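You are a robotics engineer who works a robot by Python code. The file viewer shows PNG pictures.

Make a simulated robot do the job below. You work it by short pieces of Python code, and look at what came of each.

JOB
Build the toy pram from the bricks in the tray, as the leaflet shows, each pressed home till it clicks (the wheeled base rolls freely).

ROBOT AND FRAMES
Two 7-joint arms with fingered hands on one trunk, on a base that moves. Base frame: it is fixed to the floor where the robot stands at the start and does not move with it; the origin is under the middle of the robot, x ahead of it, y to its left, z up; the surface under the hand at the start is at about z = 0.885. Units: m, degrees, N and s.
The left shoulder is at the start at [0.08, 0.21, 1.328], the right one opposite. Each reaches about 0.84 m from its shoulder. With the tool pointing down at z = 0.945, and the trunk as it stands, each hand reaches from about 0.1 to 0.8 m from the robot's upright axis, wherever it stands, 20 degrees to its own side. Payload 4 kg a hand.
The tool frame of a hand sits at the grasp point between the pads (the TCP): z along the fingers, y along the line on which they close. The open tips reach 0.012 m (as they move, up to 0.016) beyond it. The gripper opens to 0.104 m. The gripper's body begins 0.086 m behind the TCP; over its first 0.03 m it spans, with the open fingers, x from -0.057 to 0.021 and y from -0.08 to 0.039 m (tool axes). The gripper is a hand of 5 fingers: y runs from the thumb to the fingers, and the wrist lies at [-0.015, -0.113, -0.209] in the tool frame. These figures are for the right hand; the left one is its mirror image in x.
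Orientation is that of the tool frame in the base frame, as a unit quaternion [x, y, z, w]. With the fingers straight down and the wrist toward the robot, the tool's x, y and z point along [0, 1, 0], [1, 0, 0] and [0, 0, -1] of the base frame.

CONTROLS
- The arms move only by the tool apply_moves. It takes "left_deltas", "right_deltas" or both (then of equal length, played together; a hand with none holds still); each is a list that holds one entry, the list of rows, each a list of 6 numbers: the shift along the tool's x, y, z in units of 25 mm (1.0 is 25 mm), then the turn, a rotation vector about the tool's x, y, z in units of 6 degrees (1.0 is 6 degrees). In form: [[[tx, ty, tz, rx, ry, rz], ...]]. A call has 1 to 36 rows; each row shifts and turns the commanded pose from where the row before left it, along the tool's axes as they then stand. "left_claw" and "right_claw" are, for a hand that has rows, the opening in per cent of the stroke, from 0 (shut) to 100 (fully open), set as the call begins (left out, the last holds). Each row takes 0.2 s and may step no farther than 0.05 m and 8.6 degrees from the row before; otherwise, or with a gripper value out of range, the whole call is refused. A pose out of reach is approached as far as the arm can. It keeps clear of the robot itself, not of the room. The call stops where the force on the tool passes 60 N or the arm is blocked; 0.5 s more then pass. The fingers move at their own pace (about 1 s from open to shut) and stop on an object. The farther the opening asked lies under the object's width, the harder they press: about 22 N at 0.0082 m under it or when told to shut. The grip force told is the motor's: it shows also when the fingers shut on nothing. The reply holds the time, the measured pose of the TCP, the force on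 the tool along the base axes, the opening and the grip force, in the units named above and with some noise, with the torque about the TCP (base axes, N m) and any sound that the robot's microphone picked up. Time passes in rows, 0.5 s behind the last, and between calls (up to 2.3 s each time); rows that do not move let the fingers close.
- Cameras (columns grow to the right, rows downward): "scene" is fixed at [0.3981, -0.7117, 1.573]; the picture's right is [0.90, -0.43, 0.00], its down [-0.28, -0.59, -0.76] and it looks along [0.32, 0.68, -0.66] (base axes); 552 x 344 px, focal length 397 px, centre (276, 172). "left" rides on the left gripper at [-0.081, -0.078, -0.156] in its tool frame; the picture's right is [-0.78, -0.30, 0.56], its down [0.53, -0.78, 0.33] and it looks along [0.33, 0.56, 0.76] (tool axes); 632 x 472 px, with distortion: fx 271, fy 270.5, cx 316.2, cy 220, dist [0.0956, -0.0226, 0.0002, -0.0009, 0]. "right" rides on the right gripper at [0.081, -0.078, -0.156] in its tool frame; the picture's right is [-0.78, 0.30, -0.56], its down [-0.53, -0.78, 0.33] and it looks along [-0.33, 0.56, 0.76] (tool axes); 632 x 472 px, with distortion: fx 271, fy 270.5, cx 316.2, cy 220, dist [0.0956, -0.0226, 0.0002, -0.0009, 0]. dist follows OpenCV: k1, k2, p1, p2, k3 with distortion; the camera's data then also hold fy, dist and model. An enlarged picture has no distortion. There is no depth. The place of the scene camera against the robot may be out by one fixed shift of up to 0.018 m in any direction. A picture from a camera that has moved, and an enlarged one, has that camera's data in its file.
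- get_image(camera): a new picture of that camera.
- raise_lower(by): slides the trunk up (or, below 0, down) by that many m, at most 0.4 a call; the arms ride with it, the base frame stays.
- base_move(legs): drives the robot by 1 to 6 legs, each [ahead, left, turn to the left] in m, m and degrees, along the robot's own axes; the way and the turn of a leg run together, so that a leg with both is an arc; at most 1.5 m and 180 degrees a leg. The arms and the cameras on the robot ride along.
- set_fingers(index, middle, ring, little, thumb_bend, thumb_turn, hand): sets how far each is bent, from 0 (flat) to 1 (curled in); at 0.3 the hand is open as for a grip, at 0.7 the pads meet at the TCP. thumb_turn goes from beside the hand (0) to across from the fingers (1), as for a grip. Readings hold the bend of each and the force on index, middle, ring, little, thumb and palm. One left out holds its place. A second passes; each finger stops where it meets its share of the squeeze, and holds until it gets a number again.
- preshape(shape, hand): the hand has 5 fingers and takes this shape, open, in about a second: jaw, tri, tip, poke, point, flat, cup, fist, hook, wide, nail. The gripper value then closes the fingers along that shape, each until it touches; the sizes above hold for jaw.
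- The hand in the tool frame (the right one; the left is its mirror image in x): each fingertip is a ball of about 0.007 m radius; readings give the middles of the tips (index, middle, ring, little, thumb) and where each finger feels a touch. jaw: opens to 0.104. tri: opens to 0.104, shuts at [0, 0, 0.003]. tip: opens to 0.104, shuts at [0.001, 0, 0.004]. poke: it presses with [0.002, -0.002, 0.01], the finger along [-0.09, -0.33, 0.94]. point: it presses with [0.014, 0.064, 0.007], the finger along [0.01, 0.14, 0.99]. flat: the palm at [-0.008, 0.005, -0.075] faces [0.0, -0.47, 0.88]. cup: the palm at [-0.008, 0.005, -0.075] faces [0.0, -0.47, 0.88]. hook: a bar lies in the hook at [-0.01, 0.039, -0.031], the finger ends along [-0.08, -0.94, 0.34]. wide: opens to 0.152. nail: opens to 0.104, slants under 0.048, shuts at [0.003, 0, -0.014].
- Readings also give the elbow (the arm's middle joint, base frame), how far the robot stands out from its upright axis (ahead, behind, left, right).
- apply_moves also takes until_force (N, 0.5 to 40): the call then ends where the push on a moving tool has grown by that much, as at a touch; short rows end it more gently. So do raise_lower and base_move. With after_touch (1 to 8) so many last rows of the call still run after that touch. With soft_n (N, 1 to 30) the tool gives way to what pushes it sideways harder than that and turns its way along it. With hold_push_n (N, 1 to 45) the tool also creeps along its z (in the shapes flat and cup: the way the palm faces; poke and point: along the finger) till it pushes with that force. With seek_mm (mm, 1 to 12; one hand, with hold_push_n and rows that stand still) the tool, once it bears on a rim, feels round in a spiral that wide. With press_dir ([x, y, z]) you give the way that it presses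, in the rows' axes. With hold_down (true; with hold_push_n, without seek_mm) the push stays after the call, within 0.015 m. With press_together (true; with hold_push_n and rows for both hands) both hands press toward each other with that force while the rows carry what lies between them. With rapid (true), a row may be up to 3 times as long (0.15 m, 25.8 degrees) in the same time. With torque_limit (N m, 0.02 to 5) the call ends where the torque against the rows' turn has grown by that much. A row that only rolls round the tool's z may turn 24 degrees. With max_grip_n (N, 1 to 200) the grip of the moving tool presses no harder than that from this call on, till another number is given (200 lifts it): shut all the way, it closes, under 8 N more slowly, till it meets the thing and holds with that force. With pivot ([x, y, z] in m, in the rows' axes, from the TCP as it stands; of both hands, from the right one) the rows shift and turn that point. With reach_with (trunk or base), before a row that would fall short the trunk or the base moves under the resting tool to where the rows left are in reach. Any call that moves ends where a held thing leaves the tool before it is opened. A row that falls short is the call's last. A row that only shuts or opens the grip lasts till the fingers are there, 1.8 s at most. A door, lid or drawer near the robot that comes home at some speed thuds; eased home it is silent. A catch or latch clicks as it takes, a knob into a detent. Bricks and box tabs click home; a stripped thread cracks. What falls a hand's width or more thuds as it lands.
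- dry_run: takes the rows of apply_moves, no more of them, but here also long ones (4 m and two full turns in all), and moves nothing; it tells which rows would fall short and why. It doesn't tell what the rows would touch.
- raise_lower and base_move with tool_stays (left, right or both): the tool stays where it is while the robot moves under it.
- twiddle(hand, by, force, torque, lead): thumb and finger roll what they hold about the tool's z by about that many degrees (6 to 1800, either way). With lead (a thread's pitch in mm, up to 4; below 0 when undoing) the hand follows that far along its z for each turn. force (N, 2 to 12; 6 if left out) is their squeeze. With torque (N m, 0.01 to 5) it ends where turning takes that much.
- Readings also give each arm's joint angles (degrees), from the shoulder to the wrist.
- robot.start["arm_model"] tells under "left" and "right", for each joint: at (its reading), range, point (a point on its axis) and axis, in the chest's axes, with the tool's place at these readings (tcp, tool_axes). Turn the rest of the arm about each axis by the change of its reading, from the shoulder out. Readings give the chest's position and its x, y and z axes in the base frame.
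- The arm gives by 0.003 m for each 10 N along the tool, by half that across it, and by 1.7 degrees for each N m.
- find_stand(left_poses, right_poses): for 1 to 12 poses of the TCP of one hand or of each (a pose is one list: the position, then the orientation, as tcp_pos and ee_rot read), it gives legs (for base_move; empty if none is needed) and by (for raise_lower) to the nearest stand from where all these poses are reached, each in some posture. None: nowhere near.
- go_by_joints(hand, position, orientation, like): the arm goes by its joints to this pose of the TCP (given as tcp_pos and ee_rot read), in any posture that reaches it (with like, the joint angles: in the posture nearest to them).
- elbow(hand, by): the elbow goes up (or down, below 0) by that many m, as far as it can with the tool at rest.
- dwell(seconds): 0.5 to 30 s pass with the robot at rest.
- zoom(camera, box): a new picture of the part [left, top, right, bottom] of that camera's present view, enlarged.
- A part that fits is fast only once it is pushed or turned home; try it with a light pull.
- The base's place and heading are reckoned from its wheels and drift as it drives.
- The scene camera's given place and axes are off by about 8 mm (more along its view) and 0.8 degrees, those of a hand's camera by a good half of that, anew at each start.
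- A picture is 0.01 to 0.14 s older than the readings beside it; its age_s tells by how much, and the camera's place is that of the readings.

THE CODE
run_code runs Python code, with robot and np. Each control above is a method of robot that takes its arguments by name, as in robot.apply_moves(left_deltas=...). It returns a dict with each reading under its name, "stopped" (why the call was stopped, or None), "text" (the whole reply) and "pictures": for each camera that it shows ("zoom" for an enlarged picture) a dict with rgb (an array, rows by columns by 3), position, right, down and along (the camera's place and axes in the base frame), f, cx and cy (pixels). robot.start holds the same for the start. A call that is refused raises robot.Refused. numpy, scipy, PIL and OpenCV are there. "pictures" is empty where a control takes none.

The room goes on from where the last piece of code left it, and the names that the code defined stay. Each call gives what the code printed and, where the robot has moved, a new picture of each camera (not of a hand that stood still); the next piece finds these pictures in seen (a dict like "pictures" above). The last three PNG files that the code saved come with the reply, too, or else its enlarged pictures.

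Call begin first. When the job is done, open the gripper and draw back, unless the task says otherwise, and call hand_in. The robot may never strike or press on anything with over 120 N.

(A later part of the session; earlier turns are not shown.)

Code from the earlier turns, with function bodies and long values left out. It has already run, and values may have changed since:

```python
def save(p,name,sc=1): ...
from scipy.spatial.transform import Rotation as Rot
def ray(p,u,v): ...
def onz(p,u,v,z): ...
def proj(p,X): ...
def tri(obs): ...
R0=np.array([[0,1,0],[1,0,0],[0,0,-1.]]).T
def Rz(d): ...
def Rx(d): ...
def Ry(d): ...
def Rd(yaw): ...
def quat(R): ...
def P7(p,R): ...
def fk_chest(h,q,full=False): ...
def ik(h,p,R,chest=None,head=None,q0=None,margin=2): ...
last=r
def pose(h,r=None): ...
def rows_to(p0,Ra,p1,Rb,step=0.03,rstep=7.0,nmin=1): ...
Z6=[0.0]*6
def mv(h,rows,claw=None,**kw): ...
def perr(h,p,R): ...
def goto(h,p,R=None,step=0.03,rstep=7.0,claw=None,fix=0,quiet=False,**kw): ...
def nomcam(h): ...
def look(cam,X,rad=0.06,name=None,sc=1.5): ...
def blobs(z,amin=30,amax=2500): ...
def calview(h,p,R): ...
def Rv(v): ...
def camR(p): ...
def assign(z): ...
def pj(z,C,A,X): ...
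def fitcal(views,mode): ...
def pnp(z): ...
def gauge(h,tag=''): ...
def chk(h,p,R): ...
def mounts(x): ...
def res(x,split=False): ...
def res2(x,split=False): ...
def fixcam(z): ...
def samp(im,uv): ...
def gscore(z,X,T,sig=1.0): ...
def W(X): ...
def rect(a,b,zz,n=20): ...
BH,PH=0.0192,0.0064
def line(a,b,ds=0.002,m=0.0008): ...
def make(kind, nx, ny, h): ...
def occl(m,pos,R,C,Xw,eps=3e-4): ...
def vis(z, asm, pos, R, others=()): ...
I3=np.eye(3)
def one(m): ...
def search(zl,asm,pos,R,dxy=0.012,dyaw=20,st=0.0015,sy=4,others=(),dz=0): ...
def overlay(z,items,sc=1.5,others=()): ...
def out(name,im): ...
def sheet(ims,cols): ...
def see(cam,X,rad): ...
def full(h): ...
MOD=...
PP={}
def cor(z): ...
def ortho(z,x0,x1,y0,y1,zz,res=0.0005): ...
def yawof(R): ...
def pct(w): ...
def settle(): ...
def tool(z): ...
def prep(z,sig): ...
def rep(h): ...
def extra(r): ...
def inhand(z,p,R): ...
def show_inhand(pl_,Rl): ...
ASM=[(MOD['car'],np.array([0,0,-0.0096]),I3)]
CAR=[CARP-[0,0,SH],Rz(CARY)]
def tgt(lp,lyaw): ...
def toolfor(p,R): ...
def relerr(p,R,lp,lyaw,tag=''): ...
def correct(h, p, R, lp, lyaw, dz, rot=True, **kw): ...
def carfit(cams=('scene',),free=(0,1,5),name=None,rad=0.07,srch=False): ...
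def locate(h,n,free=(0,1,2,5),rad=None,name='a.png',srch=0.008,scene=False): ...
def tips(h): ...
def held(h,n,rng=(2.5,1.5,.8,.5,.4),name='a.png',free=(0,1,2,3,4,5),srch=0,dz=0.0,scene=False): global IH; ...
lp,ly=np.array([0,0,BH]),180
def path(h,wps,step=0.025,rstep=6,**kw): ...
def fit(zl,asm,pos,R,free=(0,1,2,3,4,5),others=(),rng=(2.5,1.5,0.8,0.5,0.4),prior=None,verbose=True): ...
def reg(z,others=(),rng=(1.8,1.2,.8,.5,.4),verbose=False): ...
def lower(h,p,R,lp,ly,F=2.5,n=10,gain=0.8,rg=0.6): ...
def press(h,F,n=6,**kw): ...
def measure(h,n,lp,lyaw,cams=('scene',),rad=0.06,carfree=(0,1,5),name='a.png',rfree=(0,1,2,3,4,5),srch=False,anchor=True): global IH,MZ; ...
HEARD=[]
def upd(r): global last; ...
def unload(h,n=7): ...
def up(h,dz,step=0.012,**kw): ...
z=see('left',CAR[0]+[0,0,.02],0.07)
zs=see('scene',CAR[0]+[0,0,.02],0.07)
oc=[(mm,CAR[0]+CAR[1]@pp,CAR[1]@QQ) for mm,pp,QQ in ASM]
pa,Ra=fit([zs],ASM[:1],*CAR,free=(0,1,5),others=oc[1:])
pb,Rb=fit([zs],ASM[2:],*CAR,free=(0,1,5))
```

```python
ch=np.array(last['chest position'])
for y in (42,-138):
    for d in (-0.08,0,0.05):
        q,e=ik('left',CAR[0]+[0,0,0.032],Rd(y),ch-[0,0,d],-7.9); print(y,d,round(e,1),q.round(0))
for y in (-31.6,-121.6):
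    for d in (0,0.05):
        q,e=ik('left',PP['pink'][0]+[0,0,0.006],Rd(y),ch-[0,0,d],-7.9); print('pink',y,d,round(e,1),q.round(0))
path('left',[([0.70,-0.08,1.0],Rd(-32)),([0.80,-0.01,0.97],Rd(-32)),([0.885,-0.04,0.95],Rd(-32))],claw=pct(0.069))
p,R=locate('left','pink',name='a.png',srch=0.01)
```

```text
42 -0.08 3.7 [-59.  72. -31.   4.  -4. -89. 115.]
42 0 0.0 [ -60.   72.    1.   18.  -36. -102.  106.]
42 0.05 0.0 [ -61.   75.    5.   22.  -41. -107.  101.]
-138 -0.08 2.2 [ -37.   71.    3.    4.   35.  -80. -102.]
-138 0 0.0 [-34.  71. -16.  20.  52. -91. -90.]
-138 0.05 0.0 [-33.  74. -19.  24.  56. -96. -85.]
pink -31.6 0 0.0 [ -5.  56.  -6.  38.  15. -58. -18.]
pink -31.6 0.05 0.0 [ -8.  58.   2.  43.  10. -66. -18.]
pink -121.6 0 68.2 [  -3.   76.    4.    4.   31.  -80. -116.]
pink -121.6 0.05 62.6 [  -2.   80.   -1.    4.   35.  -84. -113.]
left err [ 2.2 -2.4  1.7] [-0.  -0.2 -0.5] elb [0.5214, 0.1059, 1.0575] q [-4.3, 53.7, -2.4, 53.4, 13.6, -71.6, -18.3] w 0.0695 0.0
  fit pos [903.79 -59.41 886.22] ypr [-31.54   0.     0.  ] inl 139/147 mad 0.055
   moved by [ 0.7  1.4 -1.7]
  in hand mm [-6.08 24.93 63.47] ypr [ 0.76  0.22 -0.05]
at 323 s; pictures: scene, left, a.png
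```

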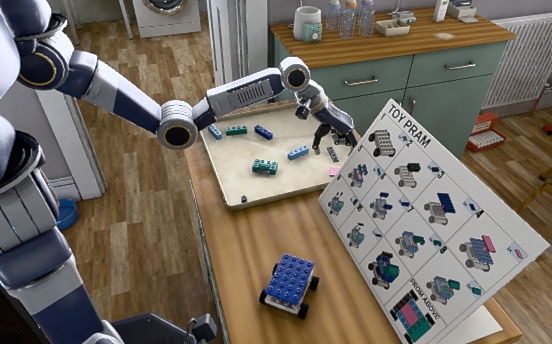

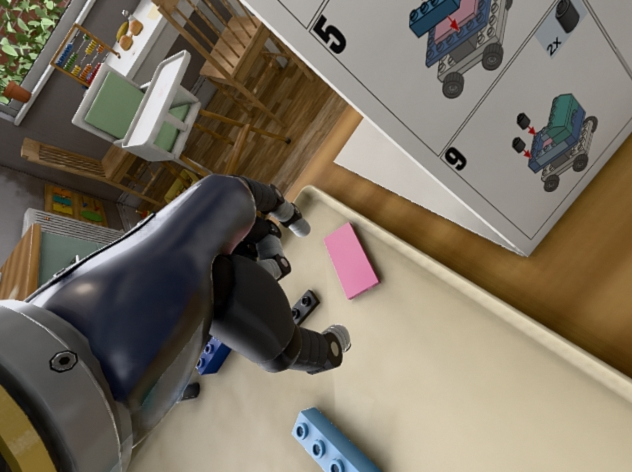

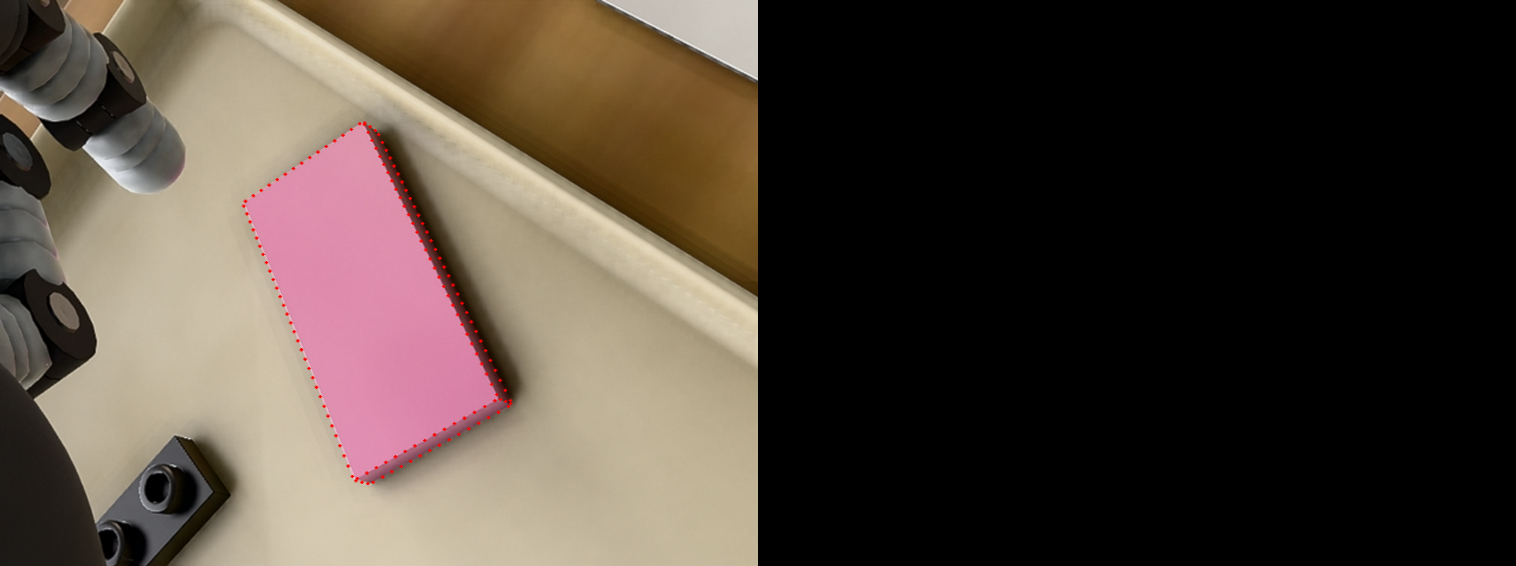

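```python
FLOOR=0.8879
PP['pink']=(np.r_[PP['pink'][0][:2],FLOOR],PP['pink'][1]); p,R=locate('left','pink',free=(0,1,5),srch=0.003,name=None)
Rg=Rd(yawof(R))@Rx(-0.3); g=p-Rg[:,0]*0.003
goto('left',g+[0,0,0.04],Rg,step=0.012,until_force=3); p,R=locate('left','pink',free=(0,1,5),srch=0,name=None); g=p-Rg[:,0]*0.003
goto('left',g+[0,0,0.016],Rg,step=0.006,until_force=3); p,R=locate('left','pink',free=(0,1,5),srch=0,name='b.png'); tips('left')
```

```text
fit pos [903.   -59.44 887.9 ] ypr [-31.51   0.     0.  ] inl 114/147 mad 0.087
   moved by [-0.8 -0.   0. ]
  in hand mm [-6.44 24.59 61.78] ypr [ 0.8   0.22 -0.04]
left err mm [1.3 0.6 2.4] deg [0.2  0.41 0.07] F [0.1, -0.3, -0.4] elb [0.5301, 0.094, 1.0672] q [-6.3, 56.6, -2.8, 44.0, 12.4, -64.8, -16.6]
  fit pos [904.53 -59.56 887.9 ] ypr [-31.57   0.     0.  ] inl 121/147 mad 0.074
   moved by [ 1.5 -0.1  0. ]
  in hand mm [ 2.29  0.97 41.92] ypr [-0.19 -0.03  0.  ]
left err mm [ 0.1 -0.9 -1.1] deg [ 0.07 -0.06  0.07] F [-0.6, -0.3, 0.1] elb [0.5241, 0.093, 1.0597] q [-6.4, 55.1, -2.6, 41.2, 12.8, -60.1, -17.6]
  fit pos [903.76 -60.08 887.9 ] ypr [-31.61   0.     0.  ] inl 119/147 mad 0.057
   moved by [-0.8 -0.5  0. ]
  in hand mm [ 2.53 -0.83 15.41] ypr [-0.18  0.39 -0.09]
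   z 0.9031 F 0.1 w 0.0695 [(0, [0.3, 42.1, 2.1], None, 0.1), (1, [9.0, -3.7, -48.0], None, 0.1), (4, [1.0, -42.3, 0.6], None, 0.0)]
at 328 s; pictures: scene, left, b.png
```

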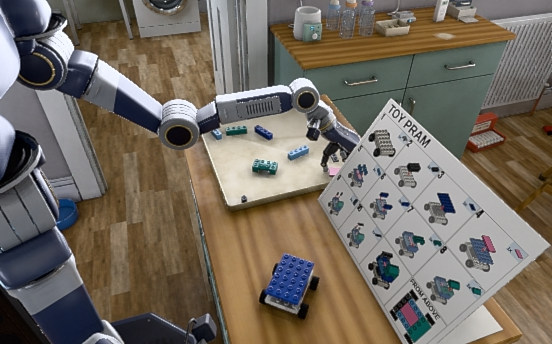

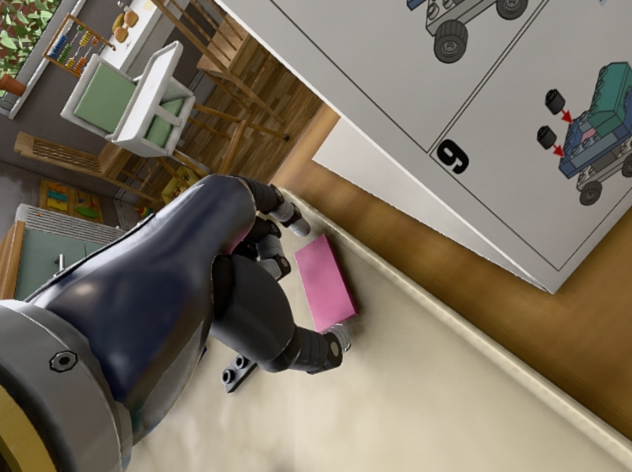

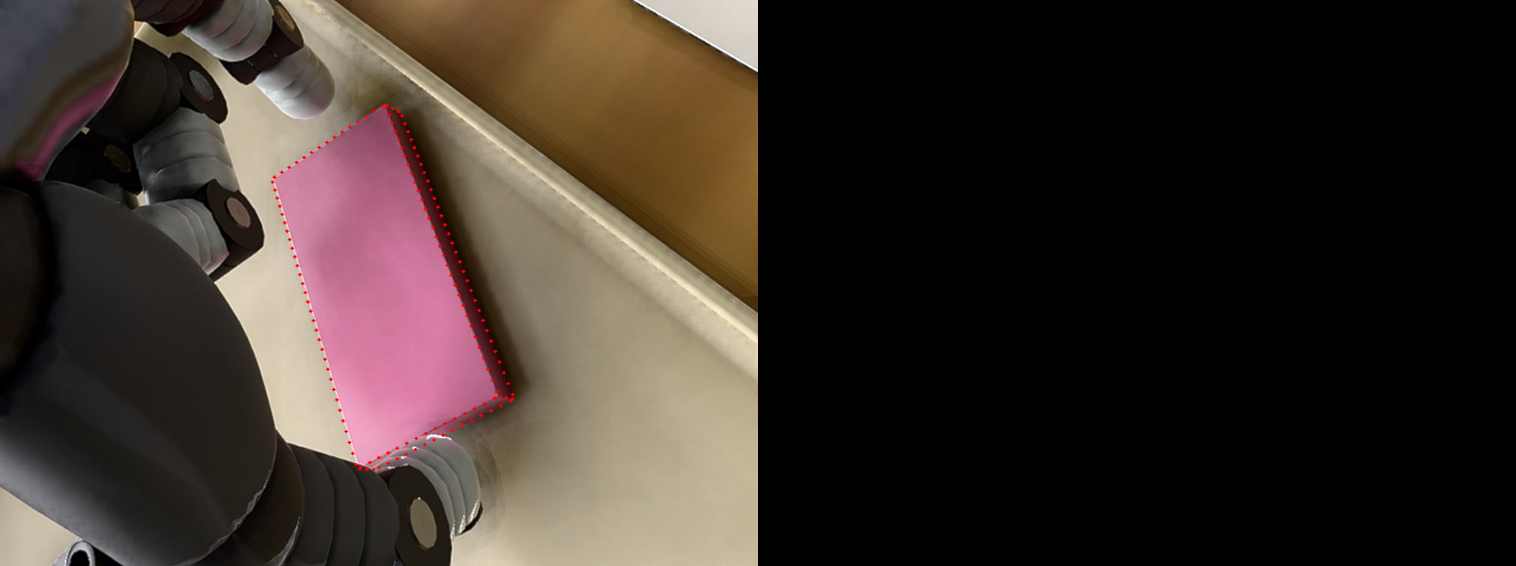

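```python
r=mv('left',[[0,0,0.05,0,0,0]]*14,until_force=2.5); mv('left',[Z6]*4,hold_push_n=5); tips('left')
for w,g_ in [(0.0655,6),(0.062,6),(0.0585,6),(0.055,8),(0.051,10)]:
    r=mv('left',[Z6]*8,claw=pct(w),max_grip_n=g_,hold_push_n=5); extra(r); print(w,'grip',last['left_grasp_force']); tips('left')
    if last['left_width']<0.055: break
else:
  for k in range(6):
    r=mv('left',[[0,0,-0.06,0,0,0],Z6]); extra(r); print('grip',last['left_grasp_force']); tips('left')
    if last['left_width']<0.053: break
IH=(np.array([0.0025,0,0.0075]),Rg.T@R); p,R=held('left','pink',srch=0.004,dz=0.004)
```

```text
STOPPED stopped in row 7 (left hand): the force on the tool changed by as much as was asked; the commanded pose now lies on the row's line, as far along as the tool got
   z 0.8996 F 5.5 w 0.0695 [(0, [0.3, 42.1, 2.1], None, 0.3), (1, [9.0, -3.7, -48.0], None, 0.0), (4, [1.0, -42.3, 0.6], [2.2, -3.8, 8.7], 4.7)]
0.0655 grip 5.0
   z 0.9005 F 4.7 w 0.0688 [(0, [0.2, 34.6, 1.1], [-0.8, -3.9, 3.8], 1.5), (1, [8.6, -2.8, -56.3], None, 0.1), (4, [-0.3, -39.2, 1.2], [-1.4, -0.1, 6.7], 5.4)]
0.062 grip 5.2
   z 0.9006 F 4.5 w 0.0688 [(0, [-1.1, 34.5, 1.3], [-0.4, -3.8, 2.5], 1.4), (1, [8.6, -2.8, -56.3], None, 0.0), (4, [0.4, -39.6, 1.4], [-2.7, 1.0, 6.1], 5.2)]
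0.0585 grip 4.6
   z 0.9006 F 4.4 w 0.0688 [(0, [-1.1, 34.5, 1.3], [0.3, -4.0, 2.0], 1.4), (1, [8.6, -2.8, -56.3], None, 0.0), (4, [-0.7, -38.9, 0.9], [-1.5, 0.6, 7.3], 5.3)]
0.055 grip 4.5
   z 0.9006 F 4.8 w 0.0688 [(0, [-1.1, 34.5, 1.3], [0.0, -3.2, 2.7], 1.4), (1, [8.5, -3.5, -53.6], None, 0.0), (4, [-0.7, -38.9, 0.9], [-1.3, -0.1, 7.5], 5.3)]
0.051 grip 5.6
   z 0.9006 F 4.8 w 0.0689 [(0, [-1.1, 34.5, 1.3], [0.7, -3.1, 3.5], 1.5), (1, [8.9, -4.5, -53.1], None, 0.0), (4, [-0.7, -38.9, 0.9], [-1.1, -0.3, 7.0], 5.3)]
grip 4.8
   z 0.9008 F 2.8 w 0.0689 [(0, [-1.1, 34.5, 1.3], [0.7, -4.1, 3.0], 2.0), (1, [8.9, -4.5, -53.1], None, 0.1), (4, [-0.5, -38.5, 1.3], [-1.5, 1.4, 5.9], 3.0)]
grip 5.2
   z 0.8996 F 0.3 w 0.0689 [(0, [-0.6, 35.8, 0.5], [-0.5, -4.6, 4.0], 1.8), (1, [8.9, -4.5, -53.1], None, 0.0), (4, [-0.5, -38.5, 1.3], [1.3, 7.4, 4.0], 1.4)]
grip 4.9
   z 0.901 F 0.2 w 0.0688 [(0, [-0.9, 33.6, 0.5], [0.3, -2.7, 5.5], 0.8), (1, [8.9, -4.5, -53.1], None, 0.0), (4, [-0.3, -37.3, 1.8], [0.4, 5.6, 3.7], 0.7)]
grip 5.4
   z 0.9015 F 1.3 w 0.0689 [(0, [-0.3, 32.7, -0.6], [-0.4, 0.8, 8.6], 0.6), (1, [8.2, -3.4, -54.2], None, 0.1), (4, [-0.8, -34.2, 0.5], [1.5, 4.9, 6.6], 0.3)]
STOPPED stopped in row 2 (left hand): the held thing left the tool; the commanded pose is now the measured one
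>> stopped in row 2 (left hand): the held thing left the tool; the commanded pose is now the measured one
grip 5.7
   z 0.9038 F 0.7 w 0.0691 [(0, [-1.3, 30.2, -0.2], [-2.2, 0.0, 8.8], 0.4), (1, [9.0, -2.8, -56.2], None, 0.0), (4, [0.1, -30.3, 0.6], [-0.5, 1.1, 7.1], 0.6)]
STOPPED stopped in row 2 (left hand): the held thing left the tool; the commanded pose is now the measured one
>> stopped in row 2 (left hand): the held thing left the tool; the commanded pose is now the measured one
grip 9.9
   z 0.9037 F 1.5 w 0.0691 [(0, [-1.3, 30.2, -0.2], [-2.0, 1.0, 9.1], 0.8), (1, [9.0, -2.8, -56.2], None, 0.0), (4, [-0.6, -31.2, 0.6], [-0.8, 0.3, 7.5], 0.7)]
  fit pos [904.34 -58.98 885.38] ypr [-35.27  -8.13   0.66] inl 88/147 mad 0.065
  in hand mm [ 2.5   1.6  18.19] ypr [-3.92 -7.8   0.54]
   z 0.9038 F 2.0 w 0.0694 [(0, [-1.1, 27.7, 0.4], [-3.0, 0.6, 9.0], 1.0), (1, [8.8, -3.0, -58.6], None, 0.0), (4, [0.1, -29.5, 0.7], [1.2, 0.0, 8.3], 1.6)]
at 344 s; pictures: scene, a.png
```

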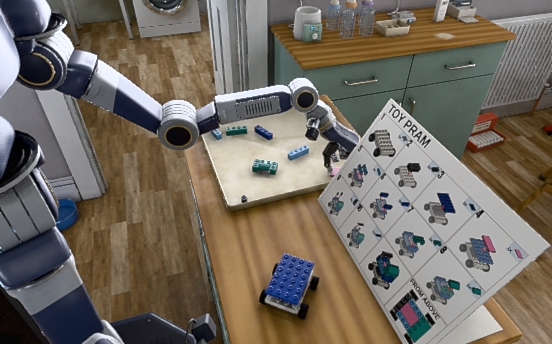

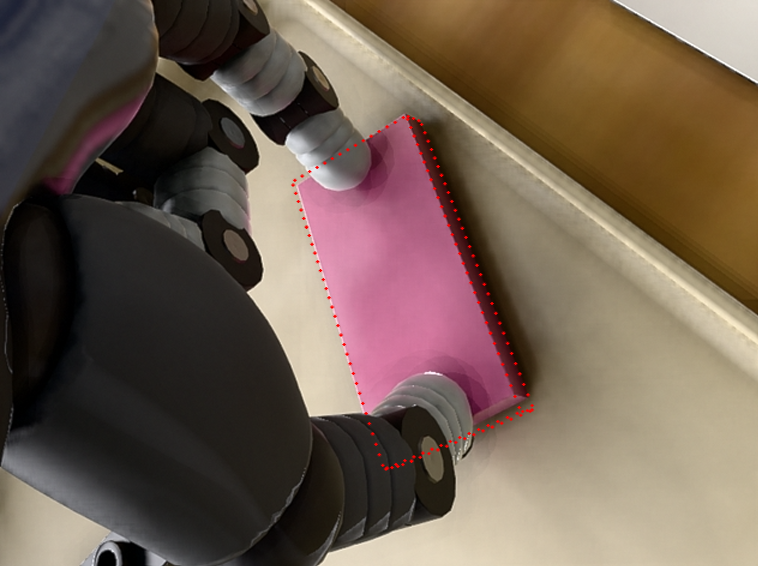

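```python
up('left',0.015,claw=pct(0.056)); mv('left',[Z6]*3,claw=pct(0.072),max_grip_n=200); mv('left',[Z6]*3,claw=pct(0.0605)); tips('left')
p,R=locate('left','pink',free=(0,1,5),srch=0.005,name=None)
Rg=Rd(yawof(R))@Rx(-0.5); g=p-Rg[:,0]*0.003
goto('left',g+[0,0,0.016],Rg,step=0.006,until_force=3); p,R=locate('left','pink',free=(0,1,5),srch=0,name='b.png'); tips('left')
r=mv('left',[[0,0,0.05,0,0,0]]*14,until_force=2.5); mv('left',[Z6]*4,hold_push_n=5); tips('left')
```

```text
STOPPED stopped in row 2 (left hand): the held thing left the tool; the commanded pose is now the measured one
   z 0.9104 F 0.0 w 0.0604 [(0, [0.2, 36.7, -5.8], None, 0.0), (1, [9.3, -4.0, -46.6], None, 0.0), (4, [-0.4, -38.3, -5.5], None, 0.0)]
  fit pos [905.65 -60.62 887.9 ] ypr [-31.83   0.     0.  ] inl 117/147 mad 0.045
   moved by [ 1.9 -0.5  0. ]
  in hand mm [ 1.11  2.36 22.97] ypr [-0.42  0.37 -0.11]
left err mm [ 0.2 -1.5  1.5] deg [ 0.18  0.11 -0.17] F [0.1, 0.2, 1.3] elb [0.5265, 0.0929, 1.0624] q [-6.6, 55.6, -2.7, 40.7, 13.0, -60.1, -18.0]
  fit pos [906.04 -61.05 887.9 ] ypr [-31.86   0.     0.  ] inl 122/147 mad 0.054
   moved by [ 0.4 -0.4  0. ]
  in hand mm [ 3.14 -0.12 16.63] ypr [ 0.02  0.33 -0.09]
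   z 0.9053 F -1.3 w 0.0603 [(0, [0.2, 36.7, -5.8], None, 0.0), (1, [9.3, -4.0, -46.6], None, 0.1), (4, [-0.4, -38.3, -5.5], None, 0.1)]
STOPPED stopped in row 12 (left hand): the force on the tool changed by as much as was asked; the commanded pose now lies on the row's line, as far along as the tool got
   z 0.893 F 7.4 w 0.0605 [(0, [-0.2, 38.3, -5.4], None, 0.1), (1, [9.3, -4.0, -46.6], None, 0.0), (4, [0.1, -39.1, -5.9], [4.4, 0.9, 10.2], 6.4)]
at 353 s; pictures: scene, left, b.png
```

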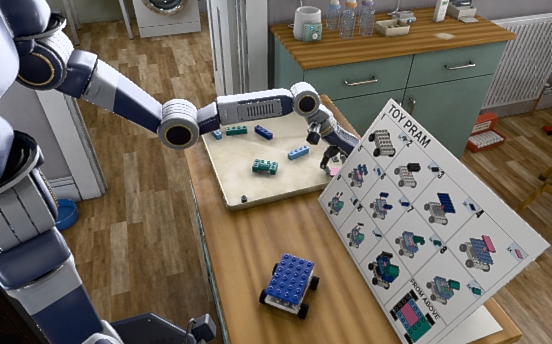

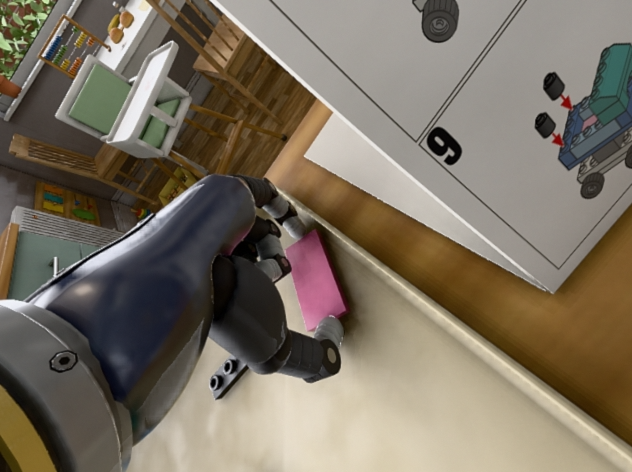

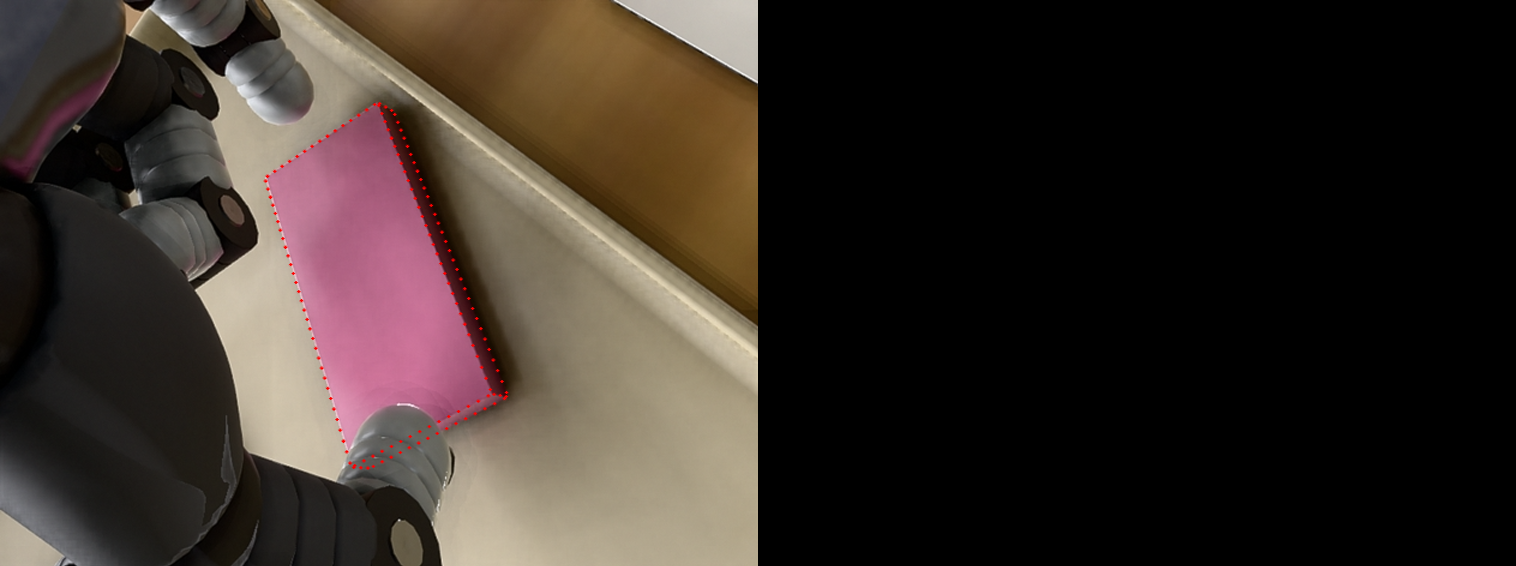

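```python
mv('left',[[0,0,-0.02,0.8/6,0,0],Z6]); mv('left',[Z6]*4,hold_push_n=4); tips('left')
for w,g_ in [(0.057,6),(0.0535,8),(0.050,10)]:
    r=mv('left',[Z6]*7,claw=pct(w),max_grip_n=g_,hold_push_n=4); extra(r); print(w,'grip',last['left_grasp_force']); tips('left')
    if last['left_fingertips'][0][1]<0.031: break
else:
  for k in range(6):
    r=mv('left',[[0,0,-0.06,0,0,0],Z6]); extra(r); print('grip',last['left_grasp_force']); tips('left')
    if r['stopped']: break
IH=(np.array([0.003,0,0.0075]),Rg.T@R); p,R=held('left','pink',srch=0.004,dz=0.004)
```

```text
z 0.8933 F 4.2 w 0.0609 [(0, [0.2, 36.7, -3.4], [-1.9, -0.6, 5.2], 1.9), (1, [9.3, -4.0, -46.6], None, 0.1), (4, [0.7, -37.9, -5.8], [2.0, 0.9, 9.5], 2.9)]
0.057 grip 4.8
   z 0.8932 F 3.6 w 0.0601 [(0, [-0.1, 35.5, -5.0], [0.5, -3.6, 2.4], 4.0), (1, [9.0, -3.2, -55.9], None, 0.0), (4, [-0.2, -37.2, -4.9], [0.0, 5.7, 4.0], 4.4)]
0.0535 grip 4.9
   z 0.8932 F 4.6 w 0.0601 [(0, [-0.1, 35.5, -5.0], [0.6, -2.8, 3.0], 4.1), (1, [9.2, -3.4, -53.9], None, 0.0), (4, [-0.2, -37.2, -4.9], [-0.3, 5.7, 3.6], 4.3)]
0.05 grip 4.6
   z 0.8932 F 4.3 w 0.0601 [(0, [-0.1, 35.5, -5.0], [-0.4, -3.9, 2.7], 4.1), (1, [8.8, -4.0, -53.0], None, 0.0), (4, [-0.2, -37.2, -4.9], [0.8, 5.6, 3.7], 4.3)]
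grip 5.0
   z 0.8943 F 2.3 w 0.0601 [(0, [0.1, 35.5, -4.4], [0.1, -3.6, 3.7], 3.1), (1, [8.8, -4.0, -53.0], None, 0.1), (4, [-0.5, -35.4, -5.7], [0.9, 2.9, 4.1], 3.1)]
grip 5.5
   z 0.8949 F 2.8 w 0.0599 [(0, [0.1, 35.5, -4.4], [0.3, -2.8, 3.0], 3.4), (1, [8.8, -4.0, -53.0], None, 0.1), (4, [1.0, -35.9, -6.1], [0.6, 4.8, 4.9], 2.6)]
grip 7.6
   z 0.8955 F 2.5 w 0.0594 [(0, [-0.7, 33.1, -5.2], [2.4, -1.4, 6.2], 3.0), (1, [8.8, -4.0, -53.0], None, 0.0), (4, [1.1, -34.2, -5.5], [-0.2, 2.2, 6.4], 2.9)]
grip 9.9
   z 0.8956 F 1.4 w 0.0582 [(0, [0.4, 33.1, -6.3], [3.8, -2.1, 7.2], 6.4), (1, [9.5, -3.2, -58.1], None, 0.0), (4, [0.4, -34.1, -6.9], [2.6, 2.6, 8.9], 6.5)]
grip 10.1
   z 0.8973 F -0.4 w 0.0583 [(0, [-0.5, 32.6, -6.0], [4.3, -1.4, 6.8], 6.8), (1, [9.5, -3.2, -58.1], None, 0.0), (4, [0.4, -34.1, -6.9], [2.5, 2.7, 9.4], 6.8)]
grip 10.0
   z 0.8993 F 0.9 w 0.0583 [(0, [-0.5, 32.6, -6.0], [4.4, -1.8, 7.2], 6.7), (1, [9.5, -3.2, -58.1], None, 0.0), (4, [0.4, -34.1, -6.9], [2.4, 2.6, 8.8], 6.9)]
  fit pos [905.51 -62.17 890.29] ypr [-32.36  -1.13   2.05] inl 108/147 mad 0.061
  in hand mm [3.37 0.93 9.27] ypr [-0.52 -1.54  1.86]
   z 0.8995 F 0.3 w 0.0583 [(0, [-0.5, 32.6, -6.0], [4.5, -2.3, 6.6], 6.9), (1, [9.5, -3.2, -58.1], None, 0.1), (4, [0.4, -34.1, -6.9], [2.6, 2.3, 8.4], 6.9)]
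at 364 s; pictures: scene, left, a.png
```

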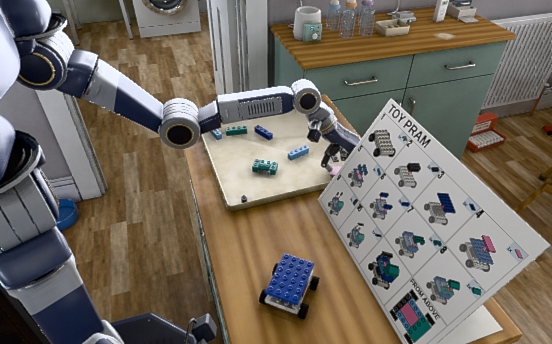

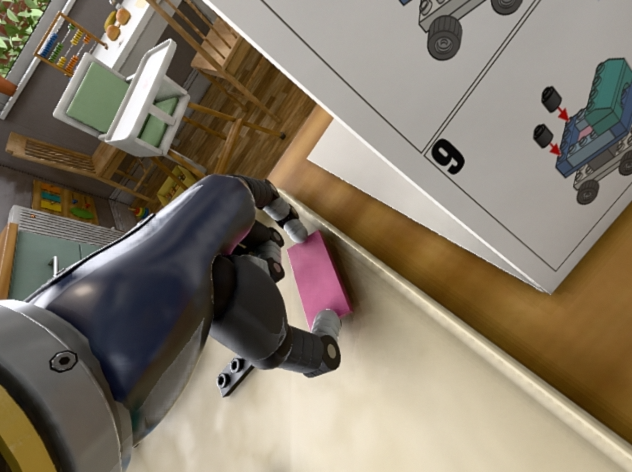

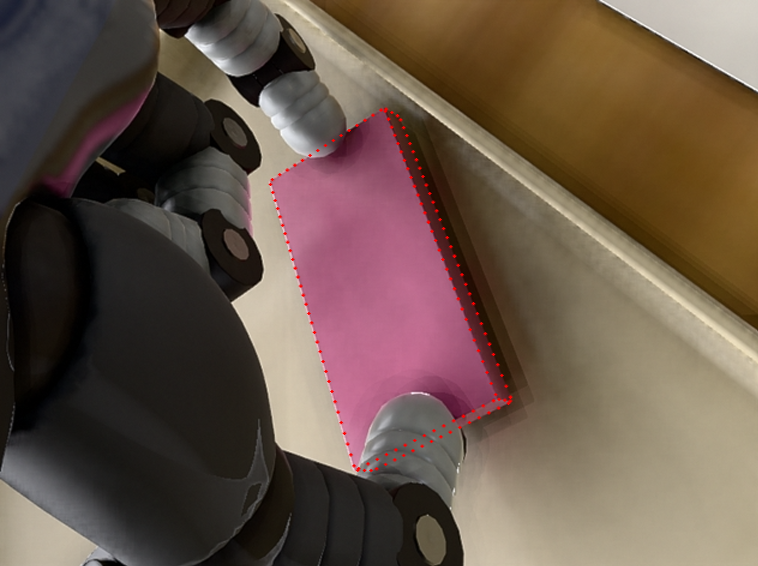

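```python
lp,ly=np.array([0,0,BH+PH]),180
up('left',0.012,step=0.004); held('left','pink',name=None)
p,R=tgt(lp,ly); P,Q=toolfor(p,R); P_,Q_=pose('left')
wps=[([0.895,-0.05,0.935],Q_),([0.80,0.0,0.945],Rd(-40)),([0.69,-0.08,0.95],Rd(-70)),([0.63,-0.2,0.985],Rd(-115)),(P+[0,0,0.03],Q),(P+[0,0,0.016],Q)]
def dry(h,wps):
    p0,Ra=pose(h); rows=[]
    for p1,Rb in wps: rows+=rows_to(p0,Ra,p1,Rb,0.05,12); p0,Ra=np.array(p1,float),Rb
    r=robot.dry_run(**{h+'_deltas':[rows]}); print(len(rows),r['text']); return r
r=dry('left',wps)
```

```text
fit pos [906.46 -62.62 902.49] ypr [-32.27  -0.89   1.77] inl 115/147 mad 0.046
  in hand mm [3.2  0.76 8.96] ypr [-0.45 -1.31  1.59]
   z 0.9114 F -0.9 w 0.0583 [(0, [-0.5, 32.6, -6.0], [4.4, -2.0, 6.4], 6.8), (1, [9.5, -3.2, -58.1], None, 0.1), (4, [0.4, -34.1, -6.9], [2.3, 1.9, 8.7], 6.8)]
15 every row is in reach
left fingertips at the last pose, as now bent (base frame): [[0.585, -0.34, 0.973], [0.619, -0.325, 1.026], [0.63, -0.336, 1.033], [0.64, -0.344, 1.037], [0.635, -0.296, 0.976]]
at 366 s; pictures: scene, left, 565_zoom.png
```

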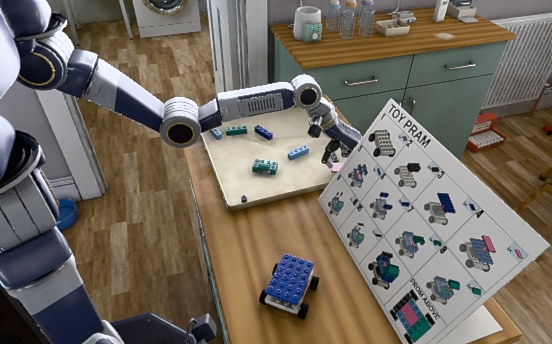

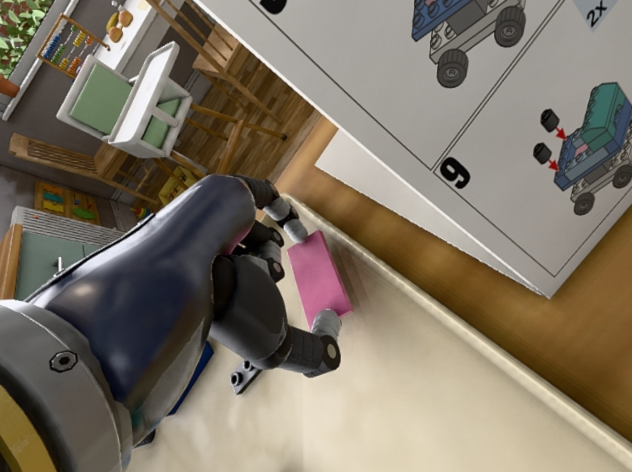

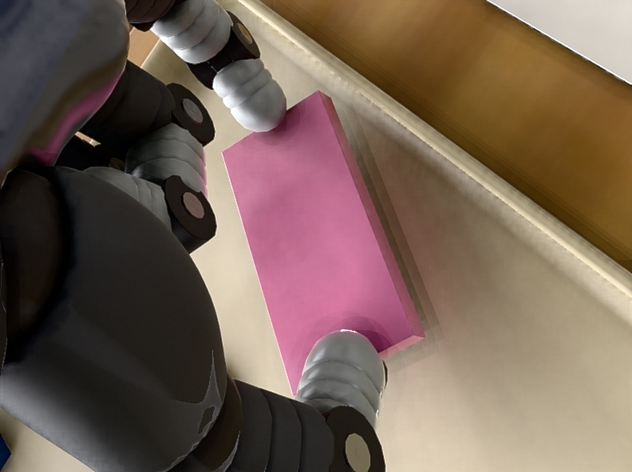

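```python
path('left',wps); held('left','pink',name=None); p,R=measure('left','pink',lp,ly,rad=0.062)
```

```text
left err [-1.1  0.3  0.8] [-0.4 -0.1  0.1] elb [0.5084, -0.0304, 1.1364] q [-33.7, 71.7, -17.9, 24.4, 53.0, -94.1, -85.4] w 0.0578 10.3
  fit pos [ 611.14 -320.68  960.53] ypr [-136.78    1.27    3.01] inl 119/147 mad 0.051
  in hand mm [2.5  0.17 7.49] ypr [0.64 0.2  4.2 ]
   z 0.9679 F -0.1 w 0.0577 [(0, [-0.5, 32.6, -6.0], [4.3, -1.3, 6.8], 7.1), (1, [9.5, -3.2, -58.1], None, 0.1), (4, [-0.5, -33.6, -7.2], [3.3, 1.0, 8.3], 7.0)]
car  fit pos [ 612.59 -321.36  916.45] ypr [42.05  0.    0.  ] inl 356/793 mad 0.134
   scene err uvz [ 0.56  2.48 20.01] rot [-5.12 -2.55  1.85]
   handcam shift [0.28 1.38 0.6 ] [ 0.04  0.03 -0.  ]
   hand  err uvz [ 1.1   3.04 20.29] rot [-5.18 -2.54  1.86]
  fit pos [ 611.51 -319.06  961.68] ypr [-136.61    1.69    3.48] inl 158/294 mad 0.083
   joint err uvz [ 0.74  2.44 19.63] rot [-3.46 -1.73  1.29]
  in hand mm [ 2.25 -0.12  6.93] ypr [0.81 0.62 4.62]
at 372 s; pictures: scene, left, a.png
```

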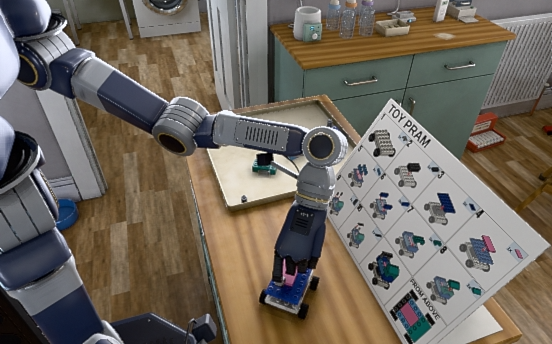

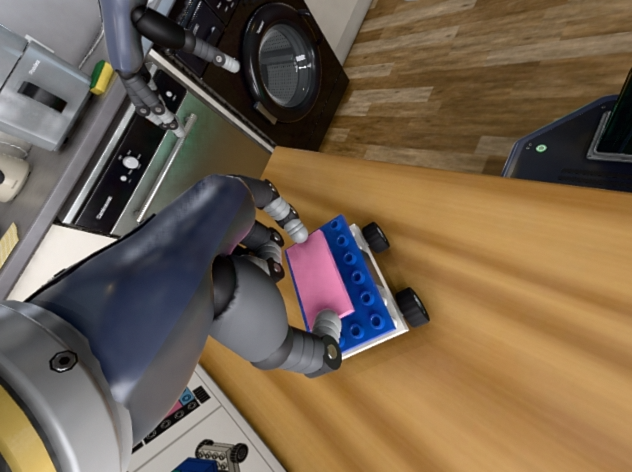

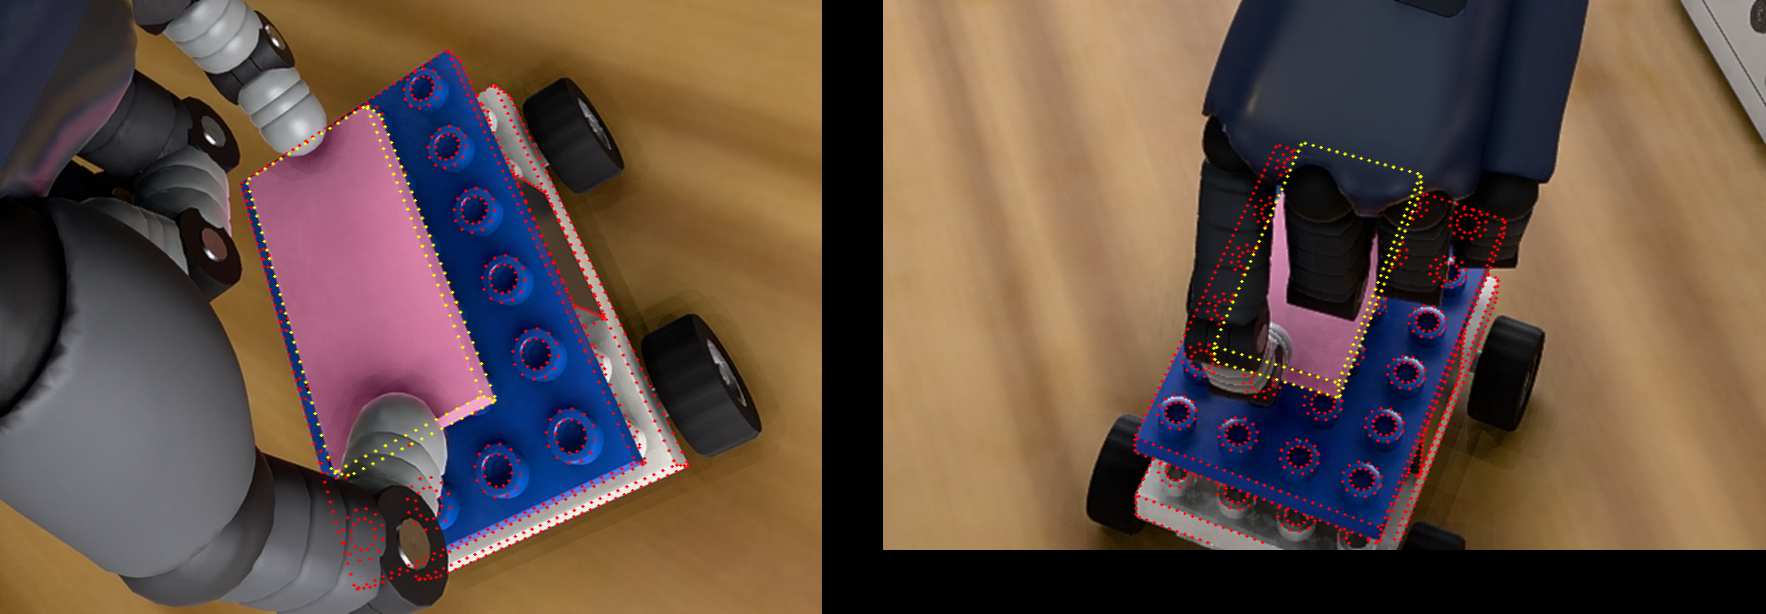

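```python
def correct(h,p,R,lp,lyaw,dz,rg=(1,1,0.8),**kw):
    pt,Rt=tgt(lp,lyaw); pt=pt+[0,0,dz]
    rv=CAR[1]@((CAR[1].T@Rot.from_matrix(Rt@R.T).as_rotvec())*np.array(rg)); Rt=Rv(rv)@R
    Qa=R@IH[1].T; Pa=p-Qa@IH[0]; Pb,Qb=toolfor(pt,Rt)
    rows=rows_to(Pa,Qa,Pb,Qb,0.01,3); print('  move',((Pb-Pa)*1000).round(2),np.degrees(rv).round(2)); return mv(h,rows,**kw)
correct('left',p,R,lp,ly,0.008,rg=(.7,.7,.8)); p,R=measure('left','pink',lp,ly,rad=0.058); tips('left')
```

```text
move [  1.41  -2.4  -11.55] [ 0.99  2.52 -1.03]
car  fit pos [ 612.63 -321.33  916.45] ypr [42.01  0.    0.  ] inl 333/769 mad 0.139
   scene err uvz [0.81 1.4  9.85] rot [-5.67 -3.08  0.55]
   handcam shift [-0.99 -0.79 -1.72] [ 0.05  0.03 -0.09]
   hand  err uvz [0.71 1.33 8.93] rot [-5.72 -3.07  0.64]
  fit pos [ 612.23 -319.69  951.25] ypr [-137.3     3.11    6.15] inl 114/294 mad 0.114
   joint err uvz [0.8  1.48 9.2 ] rot [-6.13 -3.14  0.53]
  in hand mm [ 0.51 -1.74  3.62] ypr [1.21 2.84 9.8 ]
   z 0.9565 F -0.2 w 0.0578 [(0, [-0.5, 32.6, -6.0], [4.5, -1.8, 6.9], 6.9), (1, [9.5, -3.2, -58.1], None, 0.1), (4, [0.1, -34.1, -8.2], [3.8, 2.3, 10.5], 6.8)]
at 374 s; pictures: scene, left, a.png
```

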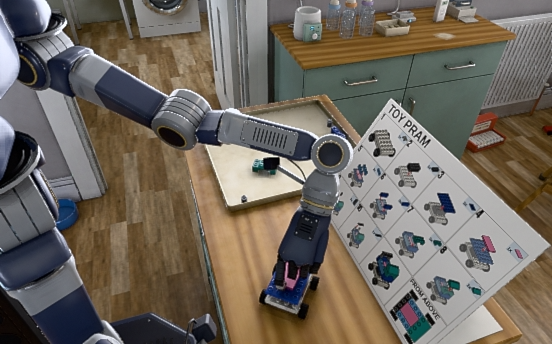

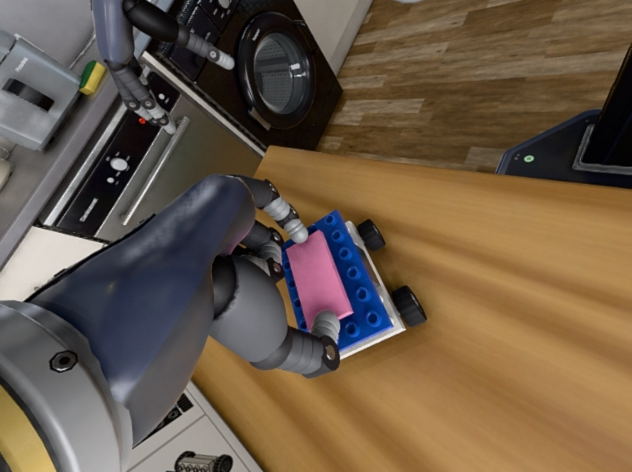

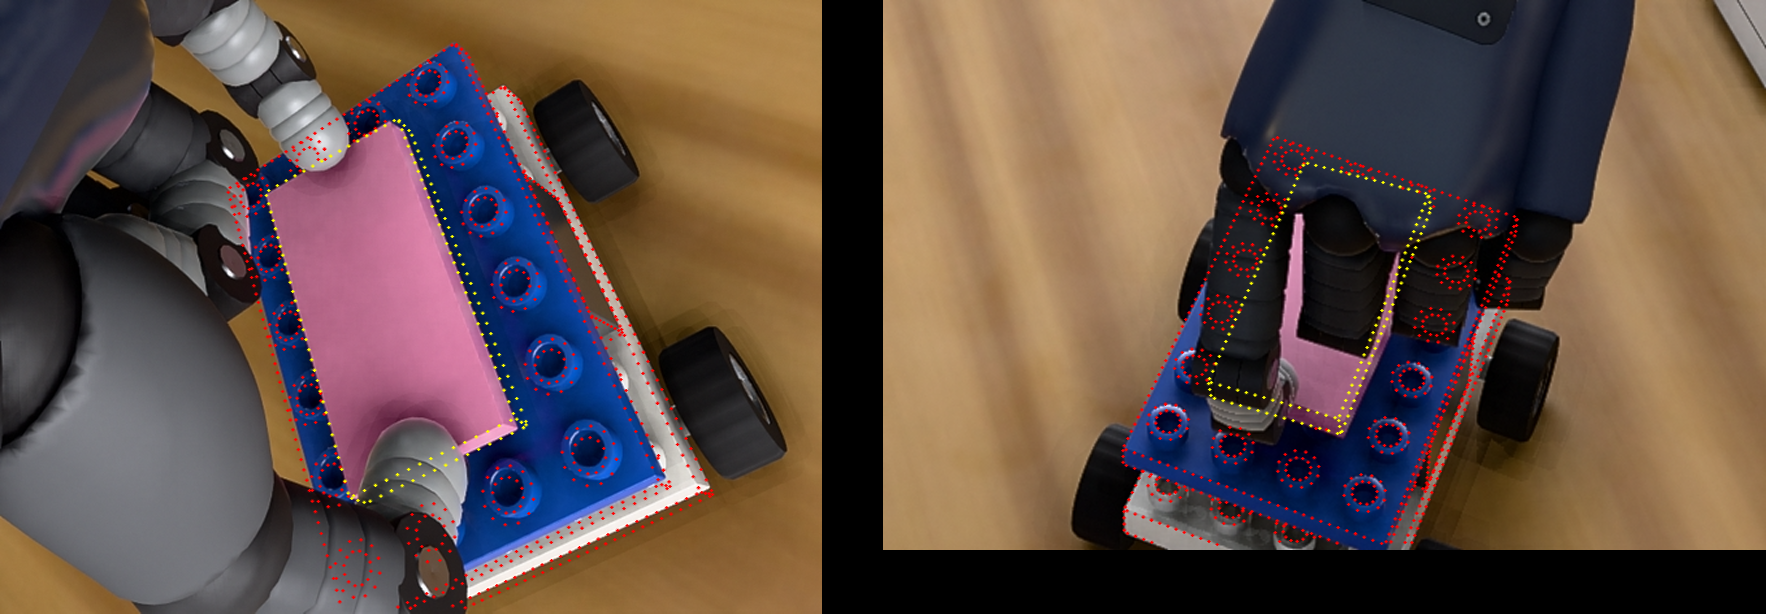

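```python
def ihpose(pmm,ypr): return (np.array(pmm)/1000,R0.T@Rot.from_euler('ZYX',ypr,degrees=True).as_matrix())
zh=see('left',CAR[0]+[0,0,0.03],0.045); zs=see('scene',CAR[0]+[0,0,0.03],0.055)
zh0=see('left',CAR[0]+[0,0,0.02],0.06)
IH=ihpose([2.6,0.2,7.5],[0.5,0.2,3.5]); P,Q=tool(zh); p,R=P+Q@IH[0],Q@IH[1]; m=MOD['pink']
z2,pc,Rc_=reg(zh,[(m,p,R)],verbose=True); P,Q=tool(z2); oc=[(mm,CAR[0]+CAR[1]@pp,CAR[1]@QQ) for mm,pp,QQ in ASM]
for ro in (0,3,6):
    IH=ihpose([2.6,0.2,7.5],[0.5,0.2,ro]); p,R=P+Q@IH[0],Q@IH[1]
    p,R=fit([z2],one(m),p,R,rng=(.9,.7,.5,.4),prior=[1,1,1,2,2,2]); relerr(p,R,lp,ly); 
    p,R=fit([z2,zs],one(m),p,R,rng=(.9,.7,.5,.4),prior=[1,1,1,2,2,2]); relerr(p,R,lp,ly); show_inhand(*inhand(z2,p,R))
out('a.png',sheet([overlay(z,[(ASM,*CAR),(one(m),p,R)],1.5 if z is z2 else 1.8) for z in (z2,zs)],2))
```

```text
fit pos [ 612.49 -321.71  915.96] ypr [41.92 -0.02  0.03] inl 441/695 mad 0.114
  fit pos [ 613.36 -321.29  949.42] ypr [-138.85    0.16    0.57] inl 121/147 mad 0.068
    err uvz [ 0.57 -0.47  7.37] rot [-0.57 -0.16 -0.85]
  fit pos [ 613.44 -320.93  949.9 ] ypr [-138.99   -0.19    1.07] inl 161/294 mad 0.078
    err uvz [ 0.88 -0.25  7.85] rot [-1.07  0.2  -1.  ]
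  in hand mm [ 2.88 -0.27  6.95] ypr [-0.68 -0.34  4.74]
  fit pos [ 613.34 -321.46  949.2 ] ypr [-138.87    0.04    1.16] inl 114/147 mad 0.063
    err uvz [ 0.44 -0.58  7.15] rot [-1.16 -0.03 -0.88]
  fit pos [ 613.44 -320.92  949.91] ypr [-138.98   -0.18    1.15] inl 161/294 mad 0.082
    err uvz [ 0.88 -0.24  7.86] rot [-1.14  0.19 -0.98]
  in hand mm [ 2.87 -0.28  6.94] ypr [-0.66 -0.33  4.82]
  fit pos [ 613.35 -321.56  949.07] ypr [-138.9     0.02    1.59] inl 116/147 mad 0.053
    err uvz [ 0.38 -0.66  7.02] rot [-1.59 -0.01 -0.91]
  fit pos [ 613.42 -320.94  949.9 ] ypr [-138.98   -0.16    1.19] inl 162/294 mad 0.082
    err uvz [ 0.85 -0.25  7.85] rot [-1.19  0.17 -0.99]
  in hand mm [ 2.88 -0.25  6.95] ypr [-0.67 -0.31  4.86]
at 374 s; pictures: a.png
```

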